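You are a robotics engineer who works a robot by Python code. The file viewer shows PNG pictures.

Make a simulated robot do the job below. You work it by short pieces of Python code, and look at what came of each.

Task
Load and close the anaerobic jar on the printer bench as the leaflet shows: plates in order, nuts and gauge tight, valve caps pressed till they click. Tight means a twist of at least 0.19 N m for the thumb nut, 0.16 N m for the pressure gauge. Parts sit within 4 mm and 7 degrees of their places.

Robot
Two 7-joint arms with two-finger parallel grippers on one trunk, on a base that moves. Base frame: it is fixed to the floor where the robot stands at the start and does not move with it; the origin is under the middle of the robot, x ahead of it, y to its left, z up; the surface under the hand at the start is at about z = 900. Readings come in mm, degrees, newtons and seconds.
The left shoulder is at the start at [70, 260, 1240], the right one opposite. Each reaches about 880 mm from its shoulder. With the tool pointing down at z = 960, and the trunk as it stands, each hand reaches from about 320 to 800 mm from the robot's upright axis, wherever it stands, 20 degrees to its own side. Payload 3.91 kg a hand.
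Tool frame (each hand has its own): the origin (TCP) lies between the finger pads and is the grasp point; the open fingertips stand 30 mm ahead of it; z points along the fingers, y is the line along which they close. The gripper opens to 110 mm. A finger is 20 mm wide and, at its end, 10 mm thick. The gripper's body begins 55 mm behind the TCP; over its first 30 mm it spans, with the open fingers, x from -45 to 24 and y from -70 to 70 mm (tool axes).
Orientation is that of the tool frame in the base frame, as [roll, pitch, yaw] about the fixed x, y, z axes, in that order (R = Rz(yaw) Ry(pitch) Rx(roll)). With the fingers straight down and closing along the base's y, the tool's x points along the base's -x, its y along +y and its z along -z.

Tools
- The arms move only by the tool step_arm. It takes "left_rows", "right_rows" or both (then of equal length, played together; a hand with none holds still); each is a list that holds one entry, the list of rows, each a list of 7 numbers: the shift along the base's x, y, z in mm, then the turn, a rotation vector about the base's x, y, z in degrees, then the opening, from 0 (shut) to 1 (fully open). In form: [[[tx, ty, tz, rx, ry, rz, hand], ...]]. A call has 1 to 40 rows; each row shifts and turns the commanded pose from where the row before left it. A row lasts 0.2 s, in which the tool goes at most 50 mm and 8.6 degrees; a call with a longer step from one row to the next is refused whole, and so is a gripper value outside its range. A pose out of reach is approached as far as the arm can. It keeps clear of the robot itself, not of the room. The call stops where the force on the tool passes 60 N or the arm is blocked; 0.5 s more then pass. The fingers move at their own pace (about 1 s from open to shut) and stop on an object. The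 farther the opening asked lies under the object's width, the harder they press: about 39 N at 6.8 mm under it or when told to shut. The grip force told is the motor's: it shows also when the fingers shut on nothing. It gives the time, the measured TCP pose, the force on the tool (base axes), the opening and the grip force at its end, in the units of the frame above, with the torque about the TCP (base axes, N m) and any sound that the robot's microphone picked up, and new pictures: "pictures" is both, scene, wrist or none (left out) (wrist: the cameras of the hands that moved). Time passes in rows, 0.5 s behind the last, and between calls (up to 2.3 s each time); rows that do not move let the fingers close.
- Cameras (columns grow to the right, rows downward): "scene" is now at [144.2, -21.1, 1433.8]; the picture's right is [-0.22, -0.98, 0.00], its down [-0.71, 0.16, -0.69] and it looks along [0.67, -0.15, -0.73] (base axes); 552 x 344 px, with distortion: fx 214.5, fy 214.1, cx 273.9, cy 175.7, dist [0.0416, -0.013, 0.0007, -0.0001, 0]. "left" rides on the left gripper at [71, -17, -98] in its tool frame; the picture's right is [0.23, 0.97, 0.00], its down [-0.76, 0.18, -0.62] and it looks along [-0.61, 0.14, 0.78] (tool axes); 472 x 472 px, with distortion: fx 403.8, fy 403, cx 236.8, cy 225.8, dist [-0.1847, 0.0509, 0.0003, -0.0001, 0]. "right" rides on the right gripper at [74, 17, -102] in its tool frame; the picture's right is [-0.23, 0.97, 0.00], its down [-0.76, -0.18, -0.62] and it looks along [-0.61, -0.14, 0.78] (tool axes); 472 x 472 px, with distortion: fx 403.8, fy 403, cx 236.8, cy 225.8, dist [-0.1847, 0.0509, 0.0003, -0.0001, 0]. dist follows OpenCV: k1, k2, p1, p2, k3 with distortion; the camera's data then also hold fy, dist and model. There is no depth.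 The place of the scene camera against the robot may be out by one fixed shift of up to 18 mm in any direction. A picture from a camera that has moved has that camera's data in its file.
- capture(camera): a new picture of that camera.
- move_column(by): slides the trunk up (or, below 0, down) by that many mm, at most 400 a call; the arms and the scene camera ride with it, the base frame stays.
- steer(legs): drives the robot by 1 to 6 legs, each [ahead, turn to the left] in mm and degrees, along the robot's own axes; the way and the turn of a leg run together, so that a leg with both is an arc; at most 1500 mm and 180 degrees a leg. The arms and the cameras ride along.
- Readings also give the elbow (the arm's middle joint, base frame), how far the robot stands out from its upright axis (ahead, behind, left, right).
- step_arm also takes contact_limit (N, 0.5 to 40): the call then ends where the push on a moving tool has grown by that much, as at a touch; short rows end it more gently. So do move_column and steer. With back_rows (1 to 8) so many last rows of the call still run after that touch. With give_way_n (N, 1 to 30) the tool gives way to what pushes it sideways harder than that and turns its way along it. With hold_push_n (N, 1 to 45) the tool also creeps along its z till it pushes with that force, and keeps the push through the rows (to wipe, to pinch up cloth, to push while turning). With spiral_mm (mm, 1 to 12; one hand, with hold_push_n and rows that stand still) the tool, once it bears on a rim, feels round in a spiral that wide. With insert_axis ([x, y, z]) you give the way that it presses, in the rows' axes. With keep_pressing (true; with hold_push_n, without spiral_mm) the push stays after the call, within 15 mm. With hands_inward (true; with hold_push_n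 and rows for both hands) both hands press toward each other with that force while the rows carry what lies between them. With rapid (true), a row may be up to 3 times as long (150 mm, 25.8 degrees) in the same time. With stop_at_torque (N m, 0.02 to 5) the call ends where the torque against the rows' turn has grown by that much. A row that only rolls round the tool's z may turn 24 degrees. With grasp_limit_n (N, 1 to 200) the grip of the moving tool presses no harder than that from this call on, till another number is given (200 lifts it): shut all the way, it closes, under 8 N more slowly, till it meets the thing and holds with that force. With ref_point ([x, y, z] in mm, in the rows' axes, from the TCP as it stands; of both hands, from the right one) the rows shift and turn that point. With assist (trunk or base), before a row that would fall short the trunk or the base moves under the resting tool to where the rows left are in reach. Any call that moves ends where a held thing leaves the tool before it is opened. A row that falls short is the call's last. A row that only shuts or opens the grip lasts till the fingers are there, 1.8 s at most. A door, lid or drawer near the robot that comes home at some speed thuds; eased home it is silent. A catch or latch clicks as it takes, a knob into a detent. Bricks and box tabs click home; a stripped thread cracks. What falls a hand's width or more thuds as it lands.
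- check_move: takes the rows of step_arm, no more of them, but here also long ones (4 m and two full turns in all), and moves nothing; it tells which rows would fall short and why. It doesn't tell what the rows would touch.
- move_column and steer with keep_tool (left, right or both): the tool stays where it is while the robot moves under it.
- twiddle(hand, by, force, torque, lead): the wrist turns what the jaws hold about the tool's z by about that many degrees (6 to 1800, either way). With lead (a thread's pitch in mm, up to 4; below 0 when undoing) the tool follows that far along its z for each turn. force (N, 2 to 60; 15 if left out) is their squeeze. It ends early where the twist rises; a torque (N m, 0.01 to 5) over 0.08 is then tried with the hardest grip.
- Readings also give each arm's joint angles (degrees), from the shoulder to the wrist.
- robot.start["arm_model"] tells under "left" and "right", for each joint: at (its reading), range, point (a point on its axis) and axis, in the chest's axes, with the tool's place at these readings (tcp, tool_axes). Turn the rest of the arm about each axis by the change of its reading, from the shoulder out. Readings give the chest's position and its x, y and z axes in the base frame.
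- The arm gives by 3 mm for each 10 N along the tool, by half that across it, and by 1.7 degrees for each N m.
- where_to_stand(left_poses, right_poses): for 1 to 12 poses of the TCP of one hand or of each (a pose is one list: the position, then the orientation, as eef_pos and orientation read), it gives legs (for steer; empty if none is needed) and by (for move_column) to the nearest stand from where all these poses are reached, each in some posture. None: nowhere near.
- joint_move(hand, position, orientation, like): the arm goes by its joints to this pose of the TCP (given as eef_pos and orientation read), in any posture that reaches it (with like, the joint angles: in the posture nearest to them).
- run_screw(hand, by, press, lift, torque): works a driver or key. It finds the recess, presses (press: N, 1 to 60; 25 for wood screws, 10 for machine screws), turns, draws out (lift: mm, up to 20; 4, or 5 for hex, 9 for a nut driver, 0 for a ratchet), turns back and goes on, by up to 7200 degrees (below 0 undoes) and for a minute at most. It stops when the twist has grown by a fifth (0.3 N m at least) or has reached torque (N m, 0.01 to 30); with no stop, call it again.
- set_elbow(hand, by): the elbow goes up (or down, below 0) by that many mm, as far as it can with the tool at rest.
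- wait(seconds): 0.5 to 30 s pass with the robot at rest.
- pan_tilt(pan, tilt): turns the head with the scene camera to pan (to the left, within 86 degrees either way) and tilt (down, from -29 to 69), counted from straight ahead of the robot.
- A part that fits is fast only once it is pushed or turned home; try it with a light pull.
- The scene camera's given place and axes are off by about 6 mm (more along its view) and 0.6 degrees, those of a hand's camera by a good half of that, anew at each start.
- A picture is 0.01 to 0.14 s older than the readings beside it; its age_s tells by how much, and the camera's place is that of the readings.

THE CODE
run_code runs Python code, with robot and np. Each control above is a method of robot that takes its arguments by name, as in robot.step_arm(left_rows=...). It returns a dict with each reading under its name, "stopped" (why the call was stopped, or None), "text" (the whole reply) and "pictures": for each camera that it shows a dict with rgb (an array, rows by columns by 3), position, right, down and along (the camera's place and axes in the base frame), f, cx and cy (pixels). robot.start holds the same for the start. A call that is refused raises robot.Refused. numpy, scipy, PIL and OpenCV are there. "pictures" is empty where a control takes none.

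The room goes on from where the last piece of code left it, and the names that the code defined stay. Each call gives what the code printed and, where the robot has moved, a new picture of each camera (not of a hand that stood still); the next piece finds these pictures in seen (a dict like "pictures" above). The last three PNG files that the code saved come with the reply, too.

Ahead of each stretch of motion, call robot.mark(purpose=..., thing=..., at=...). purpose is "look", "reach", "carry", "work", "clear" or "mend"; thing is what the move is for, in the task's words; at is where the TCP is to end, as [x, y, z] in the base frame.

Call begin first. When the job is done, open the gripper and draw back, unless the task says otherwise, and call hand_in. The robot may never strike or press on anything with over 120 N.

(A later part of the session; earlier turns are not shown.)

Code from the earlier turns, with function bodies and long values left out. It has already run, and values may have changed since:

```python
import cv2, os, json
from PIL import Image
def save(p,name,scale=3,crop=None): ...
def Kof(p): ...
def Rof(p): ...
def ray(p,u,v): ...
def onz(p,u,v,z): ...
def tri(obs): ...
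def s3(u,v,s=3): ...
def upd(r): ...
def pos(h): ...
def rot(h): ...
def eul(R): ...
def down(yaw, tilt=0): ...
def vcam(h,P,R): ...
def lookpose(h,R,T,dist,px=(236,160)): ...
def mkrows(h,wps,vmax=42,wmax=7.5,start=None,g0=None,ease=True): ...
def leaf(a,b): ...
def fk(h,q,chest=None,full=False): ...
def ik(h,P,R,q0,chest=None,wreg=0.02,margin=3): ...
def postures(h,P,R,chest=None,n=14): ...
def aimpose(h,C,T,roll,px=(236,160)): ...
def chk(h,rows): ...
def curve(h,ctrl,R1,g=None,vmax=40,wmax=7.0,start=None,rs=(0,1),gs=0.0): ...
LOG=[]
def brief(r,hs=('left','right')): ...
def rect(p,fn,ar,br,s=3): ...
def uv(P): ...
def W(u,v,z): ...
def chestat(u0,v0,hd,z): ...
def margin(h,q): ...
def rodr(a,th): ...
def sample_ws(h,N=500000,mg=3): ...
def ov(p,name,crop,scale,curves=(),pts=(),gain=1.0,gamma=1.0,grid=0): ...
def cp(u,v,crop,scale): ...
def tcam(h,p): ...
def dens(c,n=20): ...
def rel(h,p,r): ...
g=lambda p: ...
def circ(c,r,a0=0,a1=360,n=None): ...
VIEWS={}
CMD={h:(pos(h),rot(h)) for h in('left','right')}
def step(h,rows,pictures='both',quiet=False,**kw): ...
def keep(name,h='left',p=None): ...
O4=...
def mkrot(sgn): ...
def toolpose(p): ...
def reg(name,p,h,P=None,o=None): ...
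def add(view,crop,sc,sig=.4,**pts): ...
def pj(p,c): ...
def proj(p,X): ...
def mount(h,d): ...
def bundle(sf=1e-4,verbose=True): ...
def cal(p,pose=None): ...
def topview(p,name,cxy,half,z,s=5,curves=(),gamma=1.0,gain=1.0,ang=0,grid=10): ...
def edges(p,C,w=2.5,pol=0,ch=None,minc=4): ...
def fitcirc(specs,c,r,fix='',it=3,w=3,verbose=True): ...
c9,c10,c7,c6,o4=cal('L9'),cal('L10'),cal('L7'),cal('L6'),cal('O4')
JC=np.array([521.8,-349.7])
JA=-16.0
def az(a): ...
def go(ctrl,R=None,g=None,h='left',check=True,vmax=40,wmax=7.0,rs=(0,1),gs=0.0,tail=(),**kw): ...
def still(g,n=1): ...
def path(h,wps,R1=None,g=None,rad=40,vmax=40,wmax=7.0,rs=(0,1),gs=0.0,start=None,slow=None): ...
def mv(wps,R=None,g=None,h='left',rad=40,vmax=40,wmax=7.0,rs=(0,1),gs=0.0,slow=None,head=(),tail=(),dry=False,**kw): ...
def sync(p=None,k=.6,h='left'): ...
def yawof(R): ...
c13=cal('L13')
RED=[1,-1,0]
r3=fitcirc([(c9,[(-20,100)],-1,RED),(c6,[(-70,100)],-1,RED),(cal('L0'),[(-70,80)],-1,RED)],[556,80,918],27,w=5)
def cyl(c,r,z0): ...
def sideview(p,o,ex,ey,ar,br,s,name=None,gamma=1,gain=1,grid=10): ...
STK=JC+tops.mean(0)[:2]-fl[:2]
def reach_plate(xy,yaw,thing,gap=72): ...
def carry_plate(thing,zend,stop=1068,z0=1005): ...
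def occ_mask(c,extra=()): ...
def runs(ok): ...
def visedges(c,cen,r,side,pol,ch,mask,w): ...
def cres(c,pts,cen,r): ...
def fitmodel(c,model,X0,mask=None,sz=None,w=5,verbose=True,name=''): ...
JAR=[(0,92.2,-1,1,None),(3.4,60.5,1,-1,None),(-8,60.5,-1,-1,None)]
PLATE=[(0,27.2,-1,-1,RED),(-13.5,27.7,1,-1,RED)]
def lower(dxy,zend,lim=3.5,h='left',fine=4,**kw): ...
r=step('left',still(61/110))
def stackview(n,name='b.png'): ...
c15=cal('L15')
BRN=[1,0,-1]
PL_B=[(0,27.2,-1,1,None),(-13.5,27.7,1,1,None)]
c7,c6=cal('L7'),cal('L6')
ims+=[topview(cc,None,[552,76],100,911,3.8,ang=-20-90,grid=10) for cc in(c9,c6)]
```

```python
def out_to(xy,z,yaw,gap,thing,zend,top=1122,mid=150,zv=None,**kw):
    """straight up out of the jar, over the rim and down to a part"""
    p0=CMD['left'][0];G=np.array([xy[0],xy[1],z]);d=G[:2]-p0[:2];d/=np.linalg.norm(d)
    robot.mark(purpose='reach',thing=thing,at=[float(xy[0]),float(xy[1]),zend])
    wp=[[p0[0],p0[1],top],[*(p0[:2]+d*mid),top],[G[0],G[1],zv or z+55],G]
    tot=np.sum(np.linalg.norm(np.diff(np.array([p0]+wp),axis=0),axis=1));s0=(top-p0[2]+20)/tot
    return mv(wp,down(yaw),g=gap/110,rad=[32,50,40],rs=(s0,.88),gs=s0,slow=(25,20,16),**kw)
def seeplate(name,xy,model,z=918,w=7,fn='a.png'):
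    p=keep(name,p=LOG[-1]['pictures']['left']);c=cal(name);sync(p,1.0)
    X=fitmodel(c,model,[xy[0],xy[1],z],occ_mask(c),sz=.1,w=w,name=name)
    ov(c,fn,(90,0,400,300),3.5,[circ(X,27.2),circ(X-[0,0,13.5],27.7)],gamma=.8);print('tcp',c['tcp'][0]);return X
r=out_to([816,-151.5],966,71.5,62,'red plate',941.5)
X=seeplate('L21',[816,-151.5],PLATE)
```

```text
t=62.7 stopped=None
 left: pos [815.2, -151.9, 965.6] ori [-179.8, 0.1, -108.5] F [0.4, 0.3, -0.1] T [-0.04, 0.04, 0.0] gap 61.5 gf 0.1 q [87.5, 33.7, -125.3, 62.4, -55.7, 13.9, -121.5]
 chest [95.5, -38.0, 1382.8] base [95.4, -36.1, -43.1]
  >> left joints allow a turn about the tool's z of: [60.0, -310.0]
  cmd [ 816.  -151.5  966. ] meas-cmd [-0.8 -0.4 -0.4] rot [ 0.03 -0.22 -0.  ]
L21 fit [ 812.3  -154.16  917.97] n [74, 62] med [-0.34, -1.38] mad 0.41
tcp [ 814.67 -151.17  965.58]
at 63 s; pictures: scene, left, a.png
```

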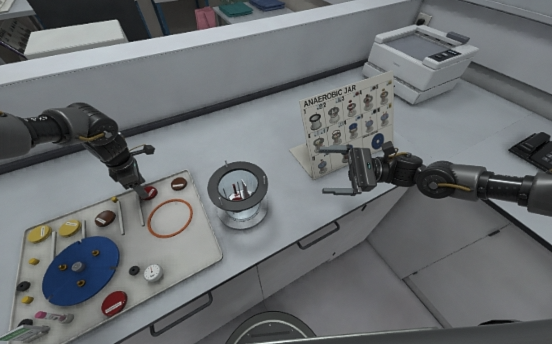

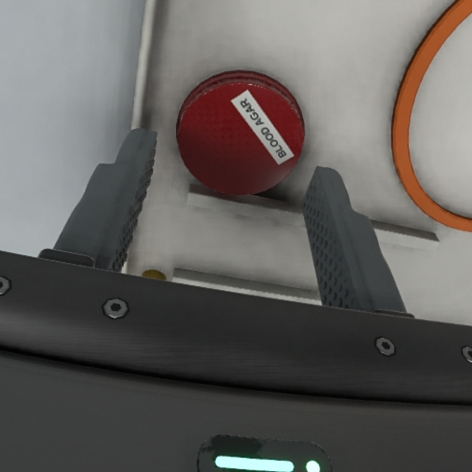

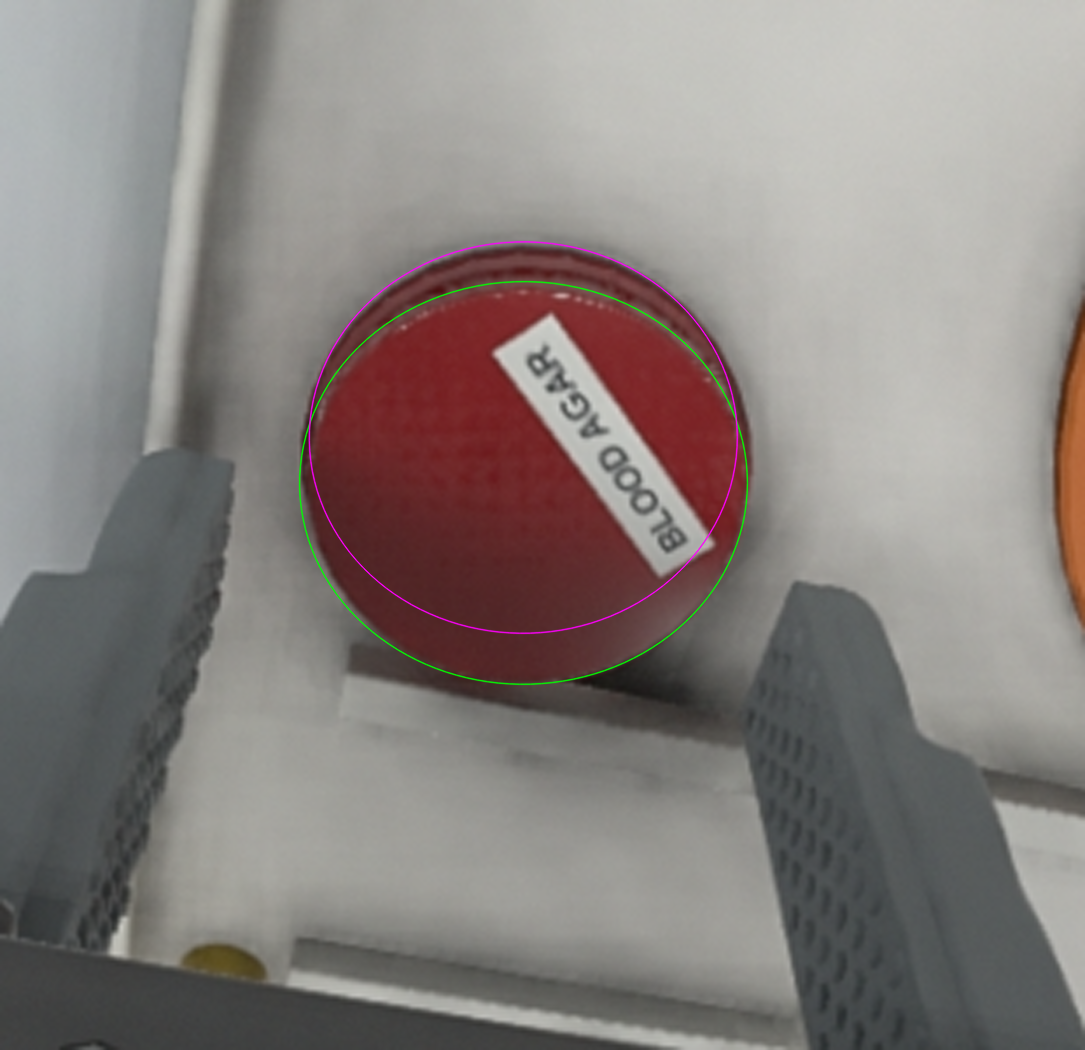

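```python
PLATE=[(0,27.0,-1,-1,RED),(-13.5,27.6,1,-1,RED)];PL_B=[(0,27.0,-1,1,None),(-13.5,27.6,1,1,None)]
c=cal('L21');X=fitmodel(c,PLATE,[812.5,-153.5,917],occ_mask(c),sz=1.5)
def grab_plate(X,zend,thing,z=941.0,lim=None):
    p0=CMD['left'][0]
    if lim: r=lower(X[:2]-p0[:2],z,lim,fine=3,pictures=None)
    else: r=mv([[X[0],X[1],p0[2]-10],[X[0],X[1],z]],None,rad=8,vmax=12,pictures=None,quiet=True)
    if r['stopped']: brief(r,('left',));return None
    r=step('left',still(0),grasp_limit_n=14)
    if not 52<r['left_finger_gap']<58: return None
    return True
def check_over_stack(name,model):
    p=keep(name,p=LOG[-1]['pictures']['left']);c=cal(name);sync(p,1.0);P,R=c['tcp']
    pl=fitmodel(c,model,P-[0,0,24],occ_mask(c),sz=1,name='plate')
    j=fitmodel(c,JAR,[*JC,1038.4],occ_mask(c,[circ(pl,28),circ(pl-[0,0,14],28)]),name='jar')
    d=j[:2]+[6.5,17.3]-pl[:2];print('tcp',P,'plate-tcp',pl-P,'correction',d)
    ov(c,'a.png',(0,0,472,320),2.5,[circ(pl,27),circ(pl-[0,0,13.5],27.6)],gamma=.7);return d
if grab_plate(X,991,'red plate',941.3,lim=3):
    r=carry_plate('red plate',991);d=check_over_stack('L22',PLATE)
```

```text
fit [ 811.94 -153.11  916.34] n [106, 67] med [-0.02, 0.21] mad 0.21
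t=64.4 stopped=None
 left: pos [811.3, -153.8, 940.1] ori [-179.8, 0.1, -108.5] F [-0.5, 0.2, -1.0] T [0.01, 0.0, 0.02] gap 61.5 gf 0.0 q [84.4, 32.0, -125.5, 59.3, -53.5, 14.0, -121.8]
 chest [95.7, -38.0, 1382.8] base [95.4, -36.1, -43.1]
  >> left joints allow a turn about the tool's z of: [60.0, -320.0]
  cmd [ 811.94 -153.11  941.3 ] meas-cmd [-0.64 -0.69 -1.2 ] rot [-0.08 -0.02  0.01]
t=65.4 stopped=None
 left: pos [811.7, -154.2, 940.4] ori [-179.8, 0.1, -108.5] F [0.6, 0.5, 0.3] T [0.02, -0.03, 0.0] gap 55.1 gf 11.2 q [84.4, 31.9, -125.5, 59.1, -53.6, 14.1, -121.9]
 chest [95.6, -37.9, 1382.8] base [95.4, -36.1, -43.1]
  >> left joints allow a turn about the tool's z of: [60.0, -320.0]
  cmd [ 811.94 -153.11  941.3 ] meas-cmd [-0.24 -1.09 -0.9 ] rot [-0.08 -0.02  0.01]
t=68.8 stopped=None
 left: pos [529.2, -331.4, 1066.7] ori [-179.9, -0.2, -106.0] F [-0.2, -0.5, -0.7] T [0.02, 0.0, -0.01] gap 55.1 gf 11.9 q [96.9, 9.3, -112.5, 93.2, -68.1, 5.5, -69.2]
 chest [94.1, -37.7, 1382.8] base [95.4, -36.1, -43.1]
  >> left joints allow a turn about the tool's z of: [110.0, -240.0]
  cmd [ 528.38 -332.07 1068.  ] meas-cmd [ 0.82  0.67 -1.3 ] rot [-0.22 -0.04  0.  ]
plate fit [ 529.01 -330.48 1042.2 ] n [72, 61] med [-0.06, 0.06] mad 0.25
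jar fit [ 521.71 -348.68 1038.2 ] n [32, 0, 103] med [0.61, None, -0.13] mad 0.16
tcp [ 528.76 -331.93 1067.26] plate-tcp [  0.24   1.45 -25.06] correction [-0.79 -0.91]
at 69 s; pictures: scene, left, a.png
```

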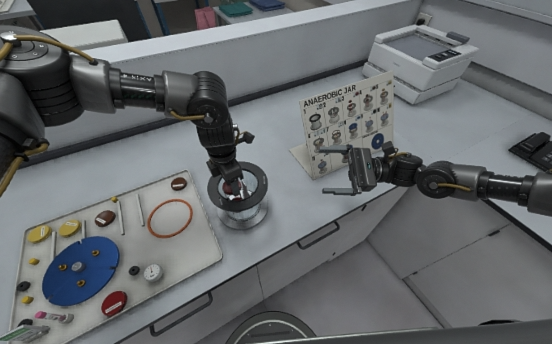

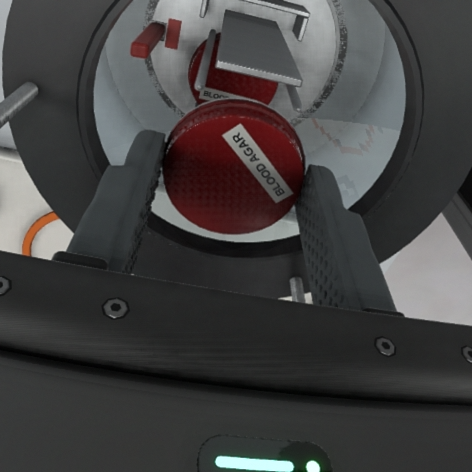

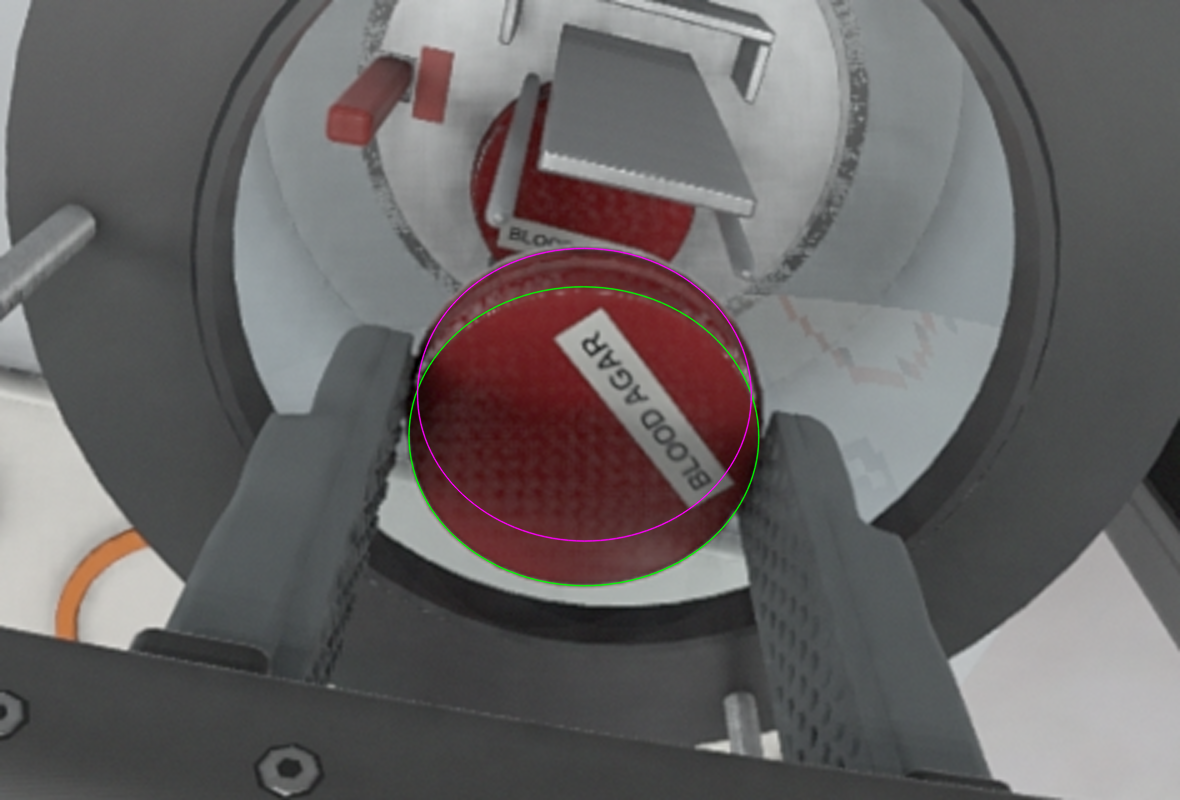

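```python
def put_plate(d,n,thing,zend=990.5):
    r=lower(d*.8,zend,fine=2 if zend<992 else 3,pictures=None)
    ok=r['stopped'] is None or pos('left')[2]<zend+9
    if ok:
        robot.mark(purpose='clear',thing=thing,at=[*STK.tolist(),1120])
        r=step('left',still(61/110))
    stackview(n);return ok
put_plate(d,2,'red plate')
```

```text
t=72.5 stopped=None
 left: pos [529.2, -333.6, 990.7] ori [-179.9, -0.2, -106.0] F [0.1, -0.4, -0.5] T [0.04, 0.02, 0.0] gap 55.1 gf 12.1 q [88.8, 7.3, -116.3, 86.3, -63.3, 0.3, -73.4]
 chest [94.5, -37.5, 1382.8] base [95.4, -36.1, -43.1]
  >> left joints allow a turn about the tool's z of: [110.0, -250.0]
  cmd [ 528.13 -332.66  990.5 ] meas-cmd [ 1.07 -0.94  0.2 ] rot [-0.08 -0.05  0.05]
t=73.3 stopped=None
 left: pos [529.9, -332.7, 990.1] ori [-179.9, -0.2, -106.0] F [0.8, 0.0, -0.5] T [0.01, 0.03, 0.0] gap 61.3 gf 0.1 q [89.9, 7.0, -117.6, 87.1, -62.2, 1.2, -72.5]
 chest [96.0, -37.6, 1380.2] base [95.4, -36.1, -43.1]
  >> left joints allow a turn about the tool's z of: [110.0, -250.0]
  cmd [ 528.13 -332.66  990.5 ] meas-cmd [ 1.77 -0.04 -0.4 ] rot [-0.08 -0.05  0.05]
at 73 s; pictures: scene, left, b.png
```

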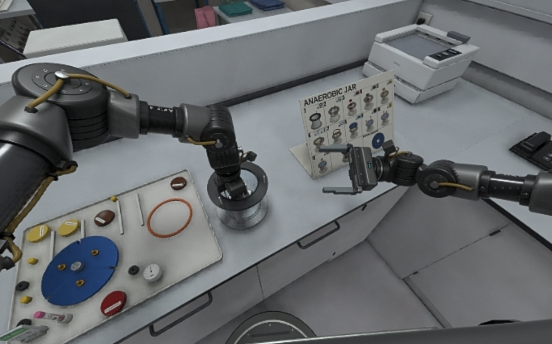

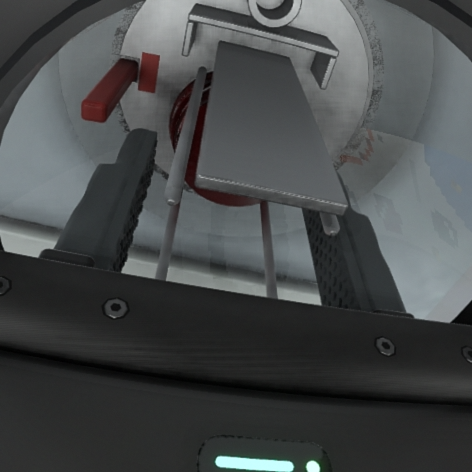

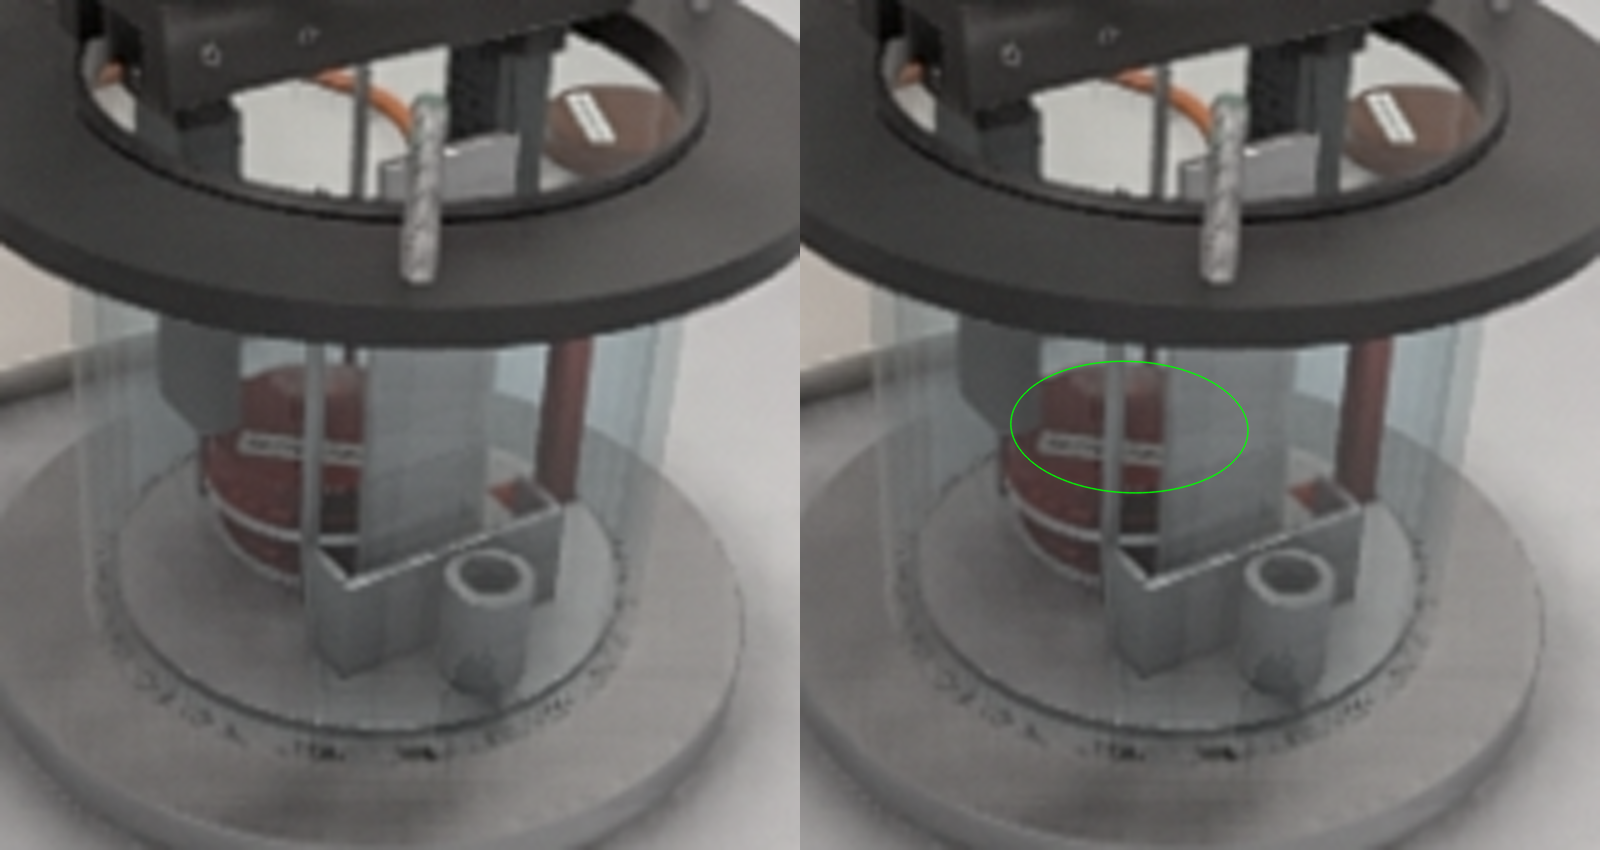

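```python
L23=keep('L23',p=LOG[-1]['pictures']['left']);sync(L23,.8)
def stack_top(name,n,fn=None,s=7,zt=None):
    c=cal(name);P,R=c['tcp'];j=fitmodel(c,JAR,[*JC,1038.4],occ_mask(c),sz=.7,verbose=False)
    S=j[:2]+[6.5,17.3];z=(zt or 917.3+13.5*n)+j[2]-1038.4
    rods=[circ([*(S+(sx*24.25*az(JA-90)+sy*20.3*az(JA))[:2]),z],1.6) for sx in(1,-1) for sy in(1,-1)]
    return topview(c,fn,S,45,z,s,[circ([*S,z],27)]+rods,ang=JA,gamma=.7)
a=stack_top('L22',1);b=stack_top('L23',2);Image.fromarray(np.hstack([a,b])).save('a.png')
```

```text
at 73 s; pictures: a.png
```

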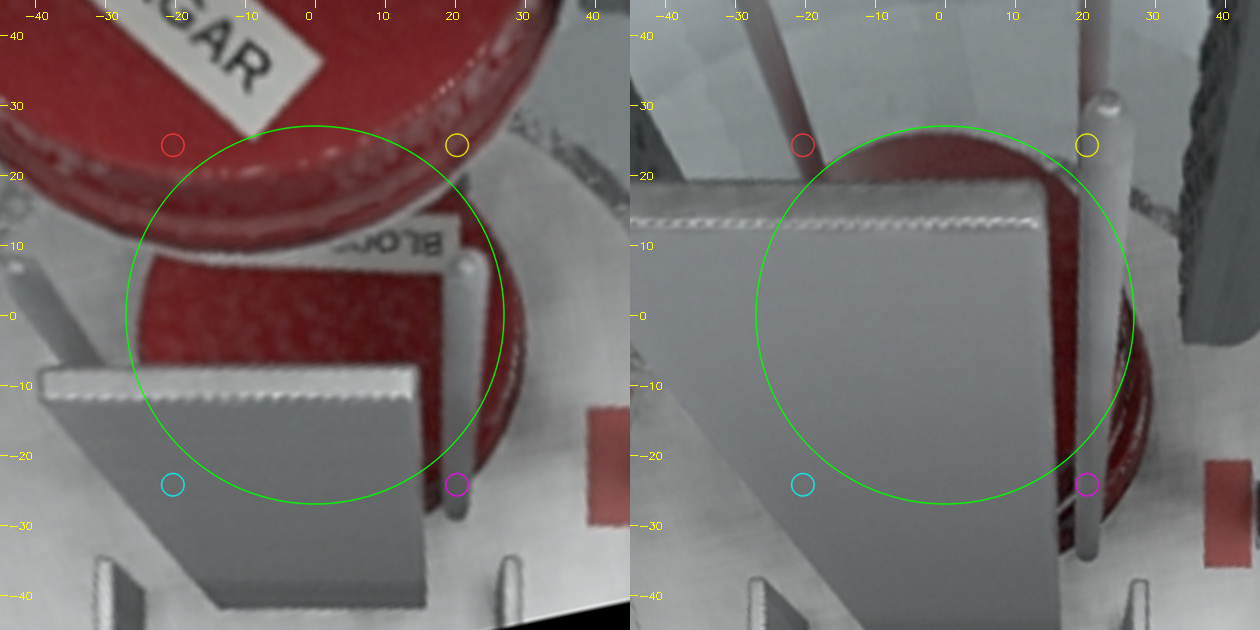

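```python
rows=out_to(r3[:2],962,161,68,'red plate',941,zv=1000,dry=True)
if 'every' in chk('left',rows):
    r=step('left',rows);X=seeplate('L24',r3[:2],PLATE,z=916.7)
```

```text
21 every row is in reach
t=78.0 stopped=None
 left: pos [552.9, 74.9, 962.5] ori [179.7, 0.0, -19.0] F [0.0, 0.4, 0.3] T [0.02, 0.0, -0.02] gap 68.1 gf 0.0 q [81.2, 69.7, -125.7, 136.3, -58.2, -32.6, -7.8]
 chest [96.0, -37.6, 1379.7] base [95.4, -36.1, -43.1]
  >> left joints allow a turn about the tool's z of: [160.0, -180.0]
  cmd [551.91  75.76 962.  ] meas-cmd [ 0.99 -0.86  0.5 ] rot [-0.28  0.1  -0.  ]
L24 fit [552.81  75.57 916.75] n [103, 58] med [0.24, 0.62] mad 0.26
tcp [552.87  74.83 963.34]
at 78 s; pictures: scene, left, a.png
```

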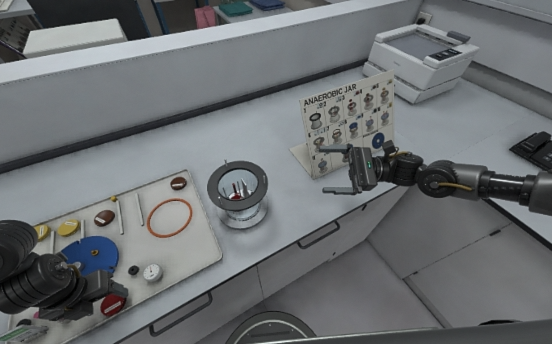

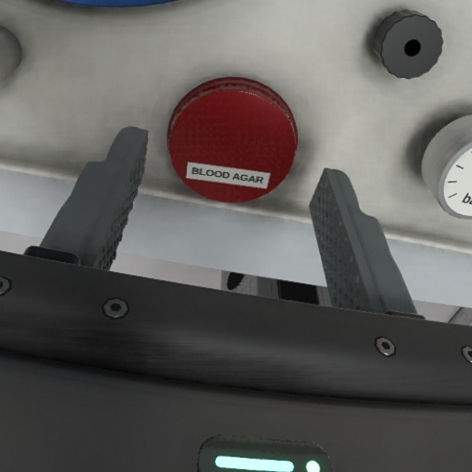

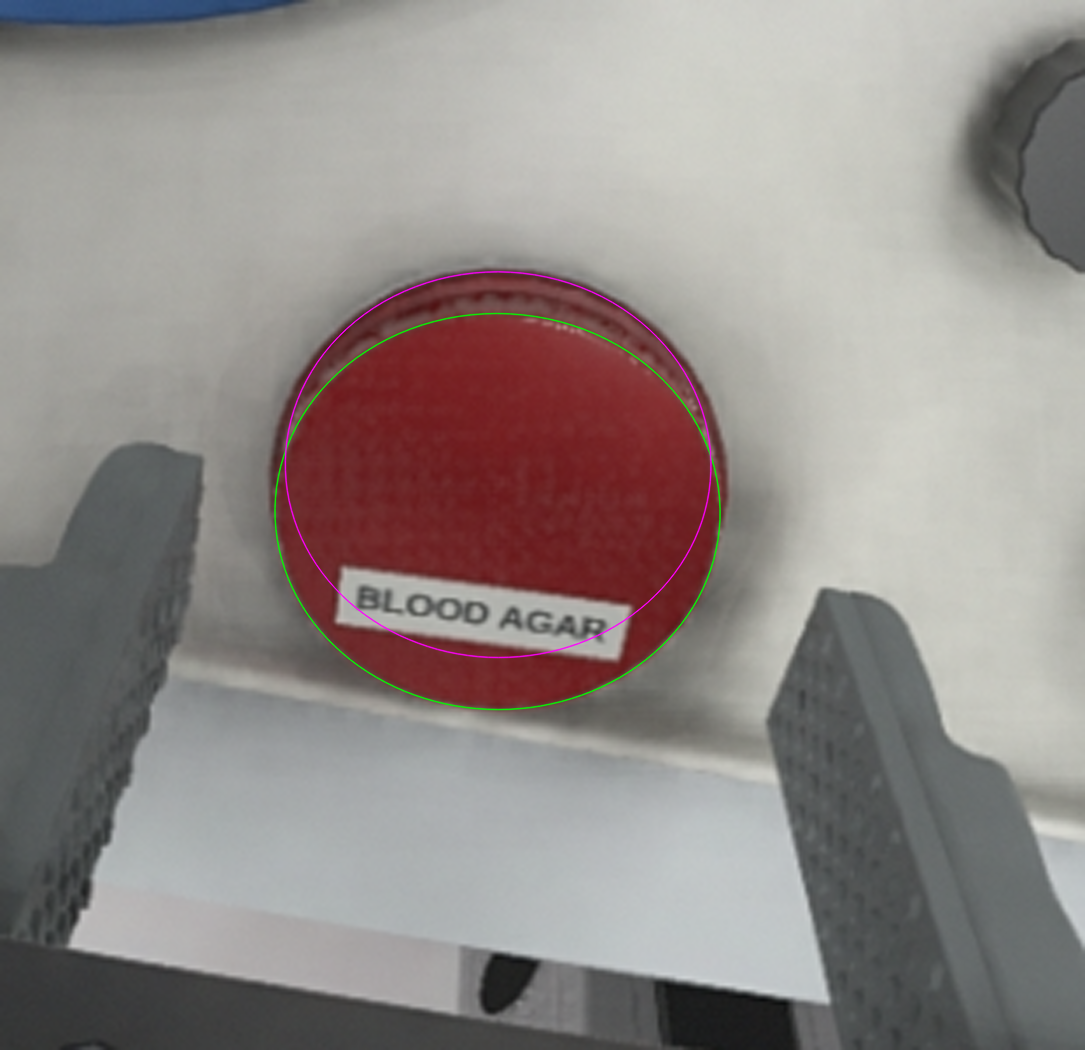

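```python
c=cal('L24');X=fitmodel(c,PLATE,X,occ_mask(c),sz=1.5)
if grab_plate(X,991,'red plate',941.0):
    r=carry_plate('red plate',991,z0=985);d=check_over_stack('L25',PLATE)
    if np.linalg.norm(d)<3.5: put_plate(d,3,'red plate')
```

```text
fit [553.34  75.46 917.69] n [103, 62] med [0.01, 0.16] mad 0.18
t=80.7 stopped=None
 left: pos [553.1, 76.1, 939.7] ori [179.8, 0.0, -19.0] F [0.2, -0.1, 0.6] T [-0.04, 0.02, 0.02] gap 55.1 gf 11.8 q [72.9, 69.4, -120.9, 132.3, -55.3, -34.4, -12.2]
 chest [95.4, -38.0, 1380.8] base [95.4, -36.1, -43.1]
  >> left joints allow a turn about the tool's z of: [160.0, -180.0]
  cmd [553.34  75.46 941.  ] meas-cmd [-0.24  0.64 -1.3 ] rot [ 0.02 -0.02  0.  ]
t=85.3 stopped=None
 left: pos [528.3, -332.4, 1068.2] ori [-179.6, 0.0, -106.0] F [0.0, 0.7, -0.6] T [0.02, 0.02, 0.0] gap 55.1 gf 11.3 q [98.8, 8.3, -115.0, 94.1, -65.9, 6.7, -67.4]
 chest [96.2, -36.7, 1379.9] base [95.4, -36.1, -43.1]
  >> left joints allow a turn about the tool's z of: [110.0, -240.0]
  cmd [ 528.38 -332.07 1068.  ] meas-cmd [-0.08 -0.33  0.2 ] rot [-0.11 -0.38 -0.  ]
plate fit [ 528.31 -332.26 1043.97] n [71, 58] med [0.01, 0.18] mad 0.14
jar fit [ 523.11 -348.76 1038.55] n [31, 0, 104] med [0.56, None, -0.11] mad 0.15
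tcp [ 528.15 -332.63 1067.8 ] plate-tcp [  0.16   0.37 -23.84] correction [1.3 0.8]
t=88.9 stopped=None
 left: pos [528.5, -329.9, 991.1] ori [-179.5, 0.0, -106.0] F [-0.3, -0.6, -0.2] T [0.02, -0.03, 0.01] gap 55.1 gf 11.5 q [90.8, 6.4, -120.0, 87.8, -60.3, 1.4, -71.0]
 chest [95.3, -37.9, 1383.5] base [95.4, -36.1, -43.1]
  >> left joints allow a turn about the tool's z of: [110.0, -250.0]
  cmd [ 529.19 -331.99  990.5 ] meas-cmd [-0.69  2.09  0.6 ] rot [-0.05 -0.08 -0.06]
t=89.5 stopped=None
 left: pos [528.9, -330.0, 990.8] ori [-179.5, 0.0, -105.9] F [-0.3, 0.1, 0.1] T [-0.01, -0.03, -0.01] gap 61.4 gf 0.0 q [90.7, 6.4, -120.0, 87.7, -60.2, 1.4, -71.1]
 chest [95.4, -37.8, 1383.5] base [95.4, -36.1, -43.1]
  >> left joints allow a turn about the tool's z of: [110.0, -250.0]
  cmd [ 529.19 -331.99  990.5 ] meas-cmd [-0.29  1.99  0.3 ] rot [-0.05 -0.08  0.04]
at 90 s; pictures: scene, left, a.png, b.png
```

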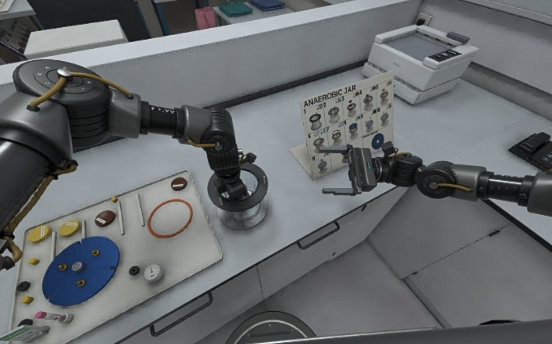

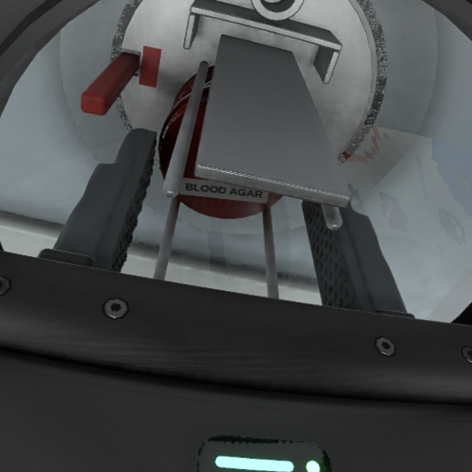

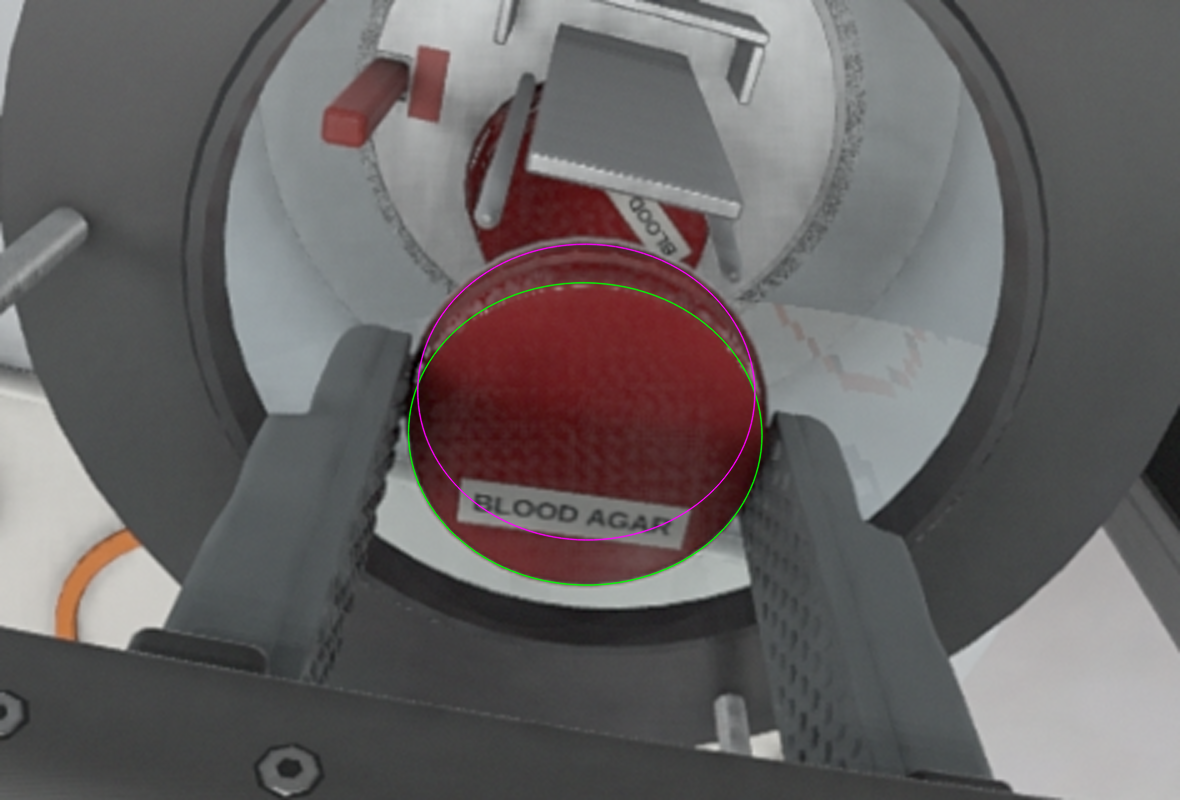

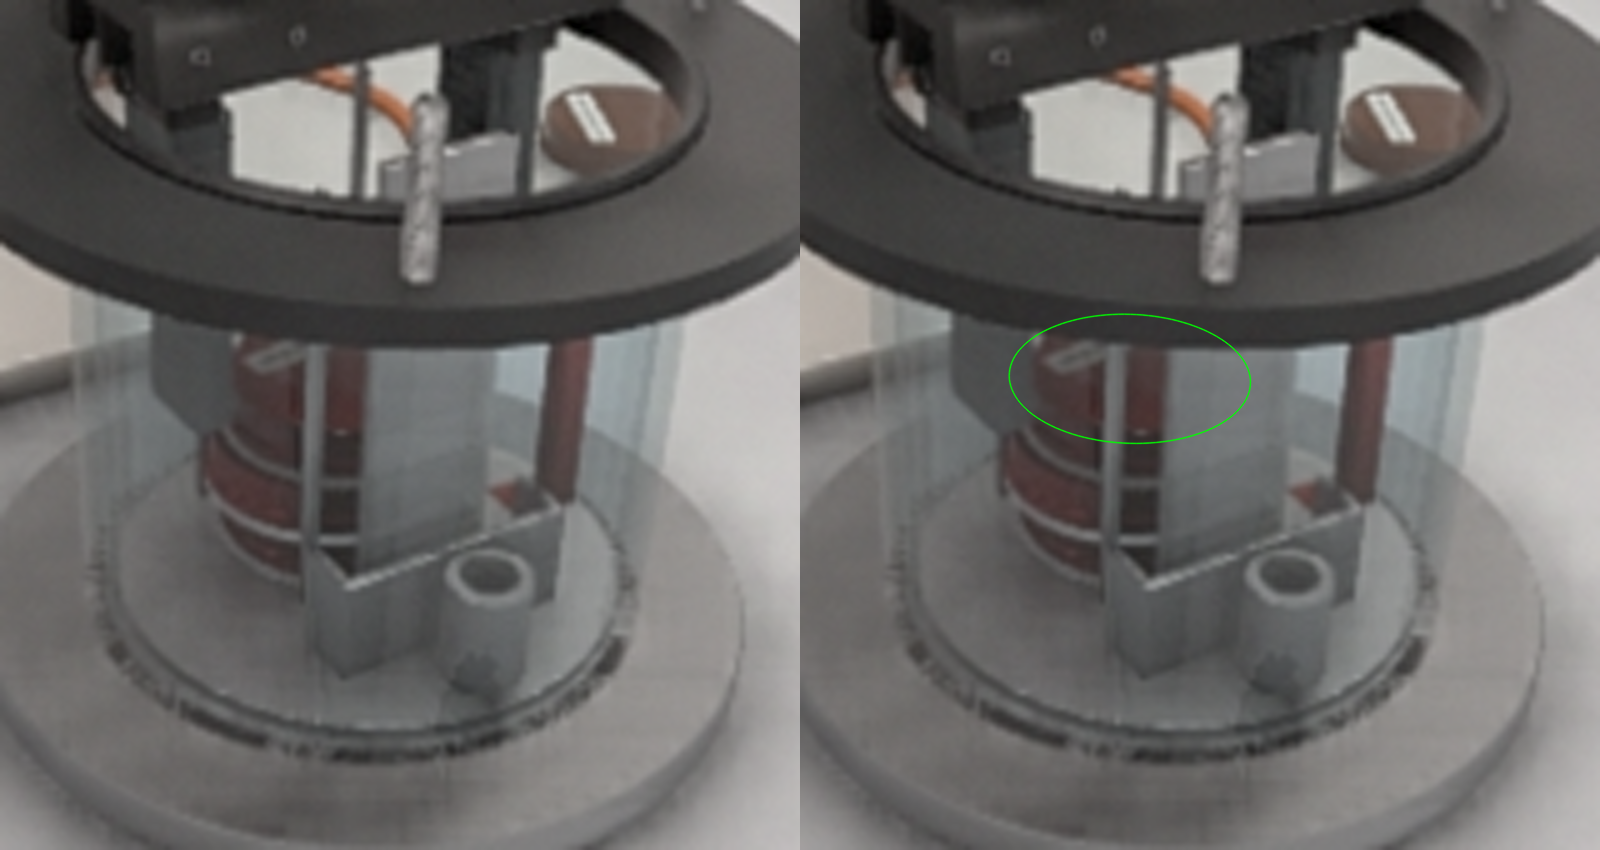

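```python
L26=keep('L26',p=LOG[-1]['pictures']['left']);sync(L26,.8)
a=stack_top('L25',2);b=stack_top('L26',3);Image.fromarray(np.hstack([a,b])).save('c.png')
r=out_to([769.5,-250.5],962,72,68,'brown plate',941,mid=125)
X=seeplate('L27',[769.5,-250.5],PL_B,z=917)
```

```text
t=93.0 stopped=None
 left: pos [767.7, -250.8, 959.0] ori [179.7, -0.2, -108.3] F [0.6, 0.2, -0.7] T [-0.01, -0.05, 0.01] gap 68.7 gf 0.0 q [85.2, 19.9, -124.2, 53.7, -57.3, 16.7, -115.1]
 chest [95.9, -36.8, 1383.1] base [95.4, -36.1, -43.1]
  >> left joints allow a turn about the tool's z of: [70.0, -320.0]
  cmd [ 769.5 -250.5  962. ] meas-cmd [-1.8 -0.3 -3. ] rot [-0.1   0.35 -0.3 ]
L27 fit [ 768.01 -249.85  917.01] n [104, 67] med [0.08, 0.24] mad 0.15
tcp [ 768.42 -250.52  959.78]
at 93 s; pictures: scene, left, c.png, a.png
```

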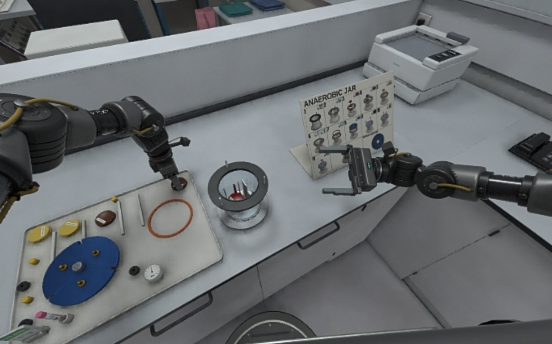

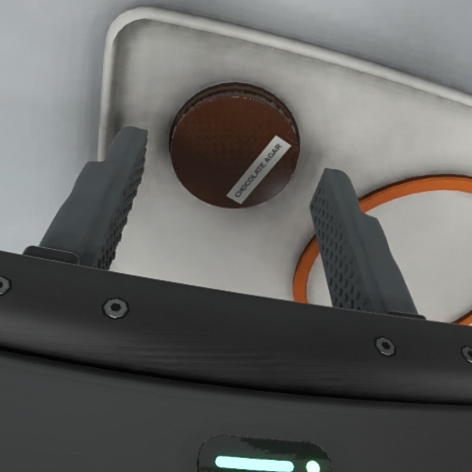

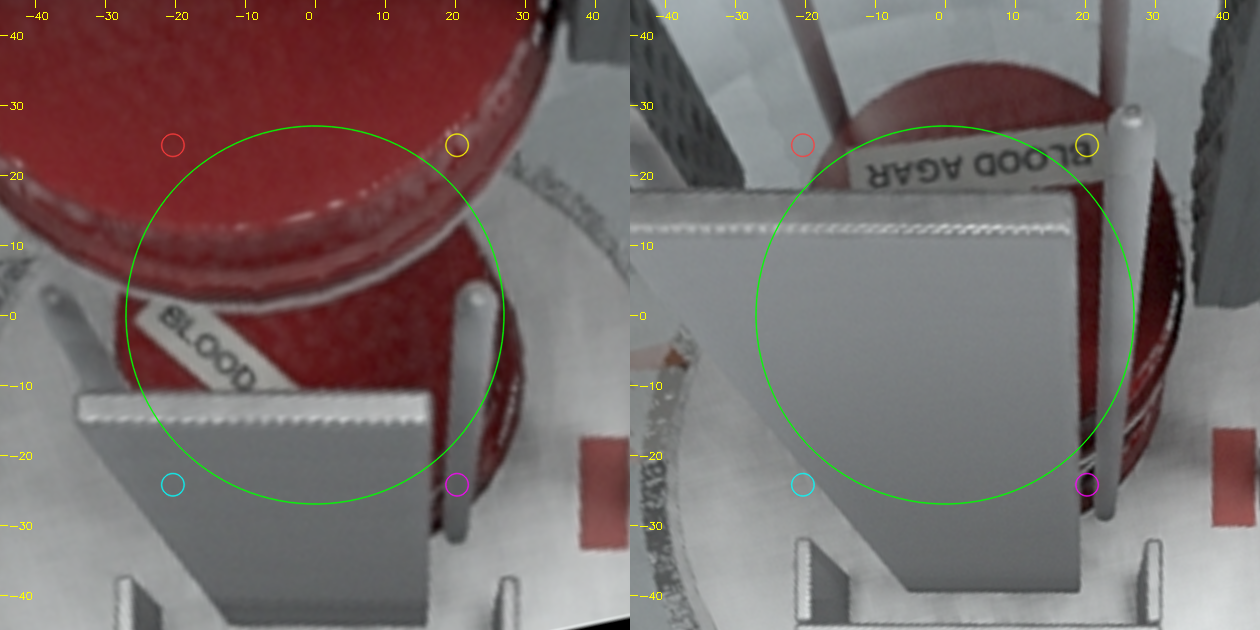

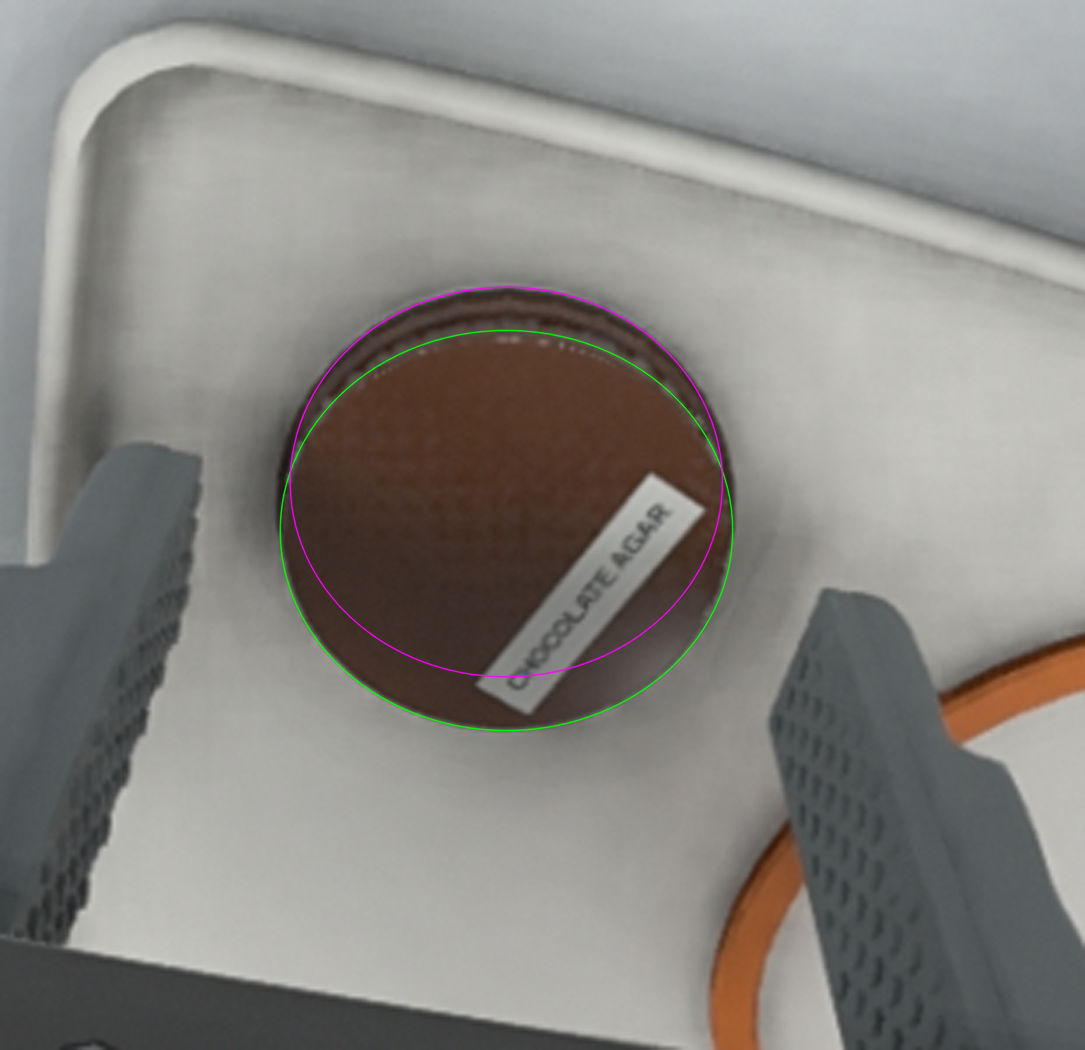

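```python
RA=-16.2
def rack_by_mark(c,z=917.3):
    M0=np.array([*STK,z])-18.2*az(RA+90)+44*az(RA);s=5
    n=150;a=(np.arange(n)+.5)/s-15;A,B=np.meshgrid(a,a);q=proj(c,M0+A.reshape(-1,1)*az(RA)+B.reshape(-1,1)*az(RA+90)).astype(np.float32)
    im=np.asarray(c['rgb']).astype(np.float32);red=np.clip((im[...,0]-im[...,1])/(im[...,0]+im[...,1]+10),0,.25)
    w=cv2.remap(red,q[:,0].reshape(n,n),q[:,1].reshape(n,n),cv2.INTER_LINEAR)
    T=np.zeros((22*s,11*s),np.float32);T[2*s:20*s,2*s:10*s]=1
    m=cv2.matchTemplate(w,T,cv2.TM_CCOEFF_NORMED);i,j=np.unravel_index(m.argmax(),m.shape)
    M=M0+((j+6*s)/s-15)*az(RA)+((i+11*s)/s-15)*az(RA+90)
    return (M+18.2*az(RA+90)-44*az(RA))[:2],m.max()
def stack_top(name,n,s=6):
    c=cal(name);S,sc=rack_by_mark(c);z=917.3+13.5*n;print(name,'stack',S,'score',round(sc,2),'tcp-stack',c['tcp'][0][:2]-S)
    rods=[circ([*(S+(sx*24.25*az(RA-90)+sy*20.3*az(RA))[:2]),z],1.6) for sx in(1,-1) for sy in(1,-1)]
    return topview(c,None,S,42,z,s,[circ([*S,z],27)]+rods,ang=RA,gamma=.7)
Image.fromarray(np.vstack([np.hstack([stack_top('L20',1),stack_top('L23',2),stack_top('L26',3)]),np.hstack([stack_top('L18',0),stack_top('L22',1),stack_top('L25',2)])])).save('c.png')
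c=cal('L27');X=fitmodel(c,PL_B,X,occ_mask(c),sz=1.5)
PL_BR=[(0,27.0,-1,-1,BRN),(-13.5,27.6,1,1,None)]
if grab_plate(X,994,'brown plate',941.0):
    r=carry_plate('brown plate',994);d=check_over_stack('L28',PL_B);Image.fromarray(stack_top('L28',3)).save('b.png')
```

```text
L20 stack [ 527.26 -330.91] score 0.95 tcp-stack [ 0.8  -0.86]
L23 stack [ 529.81 -331.45] score 0.96 tcp-stack [-0.34 -1.68]
L26 stack [ 528.54 -331.5 ] score 0.96 tcp-stack [0.09 0.86]
L18 stack [ 528.6  -331.31] score 0.94 tcp-stack [-0.39 -0.74]
L22 stack [ 528.3  -331.63] score 0.94 tcp-stack [ 0.47 -0.3 ]
L25 stack [ 529.97 -332.33] score 0.94 tcp-stack [-1.82 -0.31]
 fit [ 767.99 -249.98  917.25] n [105, 67] med [0.02, 0.11] mad 0.13
t=95.7 stopped=None
 left: pos [767.7, -250.9, 942.4] ori [179.8, -0.1, -108.3] F [0.8, 0.6, 1.1] T [-0.03, -0.04, -0.04] gap 54.1 gf 11.7 q [83.1, 18.9, -124.9, 51.0, -55.9, 17.1, -115.7]
 chest [95.4, -37.1, 1383.0] base [95.4, -36.1, -43.1]
  >> left joints allow a turn about the tool's z of: [70.0, -330.0]
  cmd [ 767.99 -249.98  941.  ] meas-cmd [-0.29 -0.92  1.4 ] rot [ 0.05 -0.12 -0.  ]
t=99.0 stopped=None
 left: pos [528.8, -334.6, 1067.8] ori [-180.0, 0.1, -105.6] F [0.0, 0.0, 0.0] T [-0.04, 0.02, -0.01] gap 54.0 gf 11.3 q [99.1, 8.1, -115.7, 93.4, -65.3, 7.5, -67.6]
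 chest [95.7, -37.2, 1380.3] base [95.4, -36.1, -43.1]
  >> left joints allow a turn about the tool's z of: [110.0, -240.0]
  cmd [ 528.38 -332.07 1068.  ] meas-cmd [ 0.42 -2.53 -0.2 ] rot [ 0.1  -0.03  0.4 ]
plate fit [ 528.36 -333.24 1043.04] n [69, 63] med [-0.04, 0.01] mad 0.22
jar fit [ 521.69 -349.65 1037.53] n [35, 0, 105] med [0.53, None, -0.13] mad 0.18
tcp [ 528.15 -333.92 1067.76] plate-tcp [  0.2    0.68 -24.72] correction [-0.17  0.89]
L28 stack [ 528.23 -333.28] score 0.94 tcp-stack [-0.08 -0.64]
at 99 s; pictures: scene, left, c.png, a.png, b.png
```

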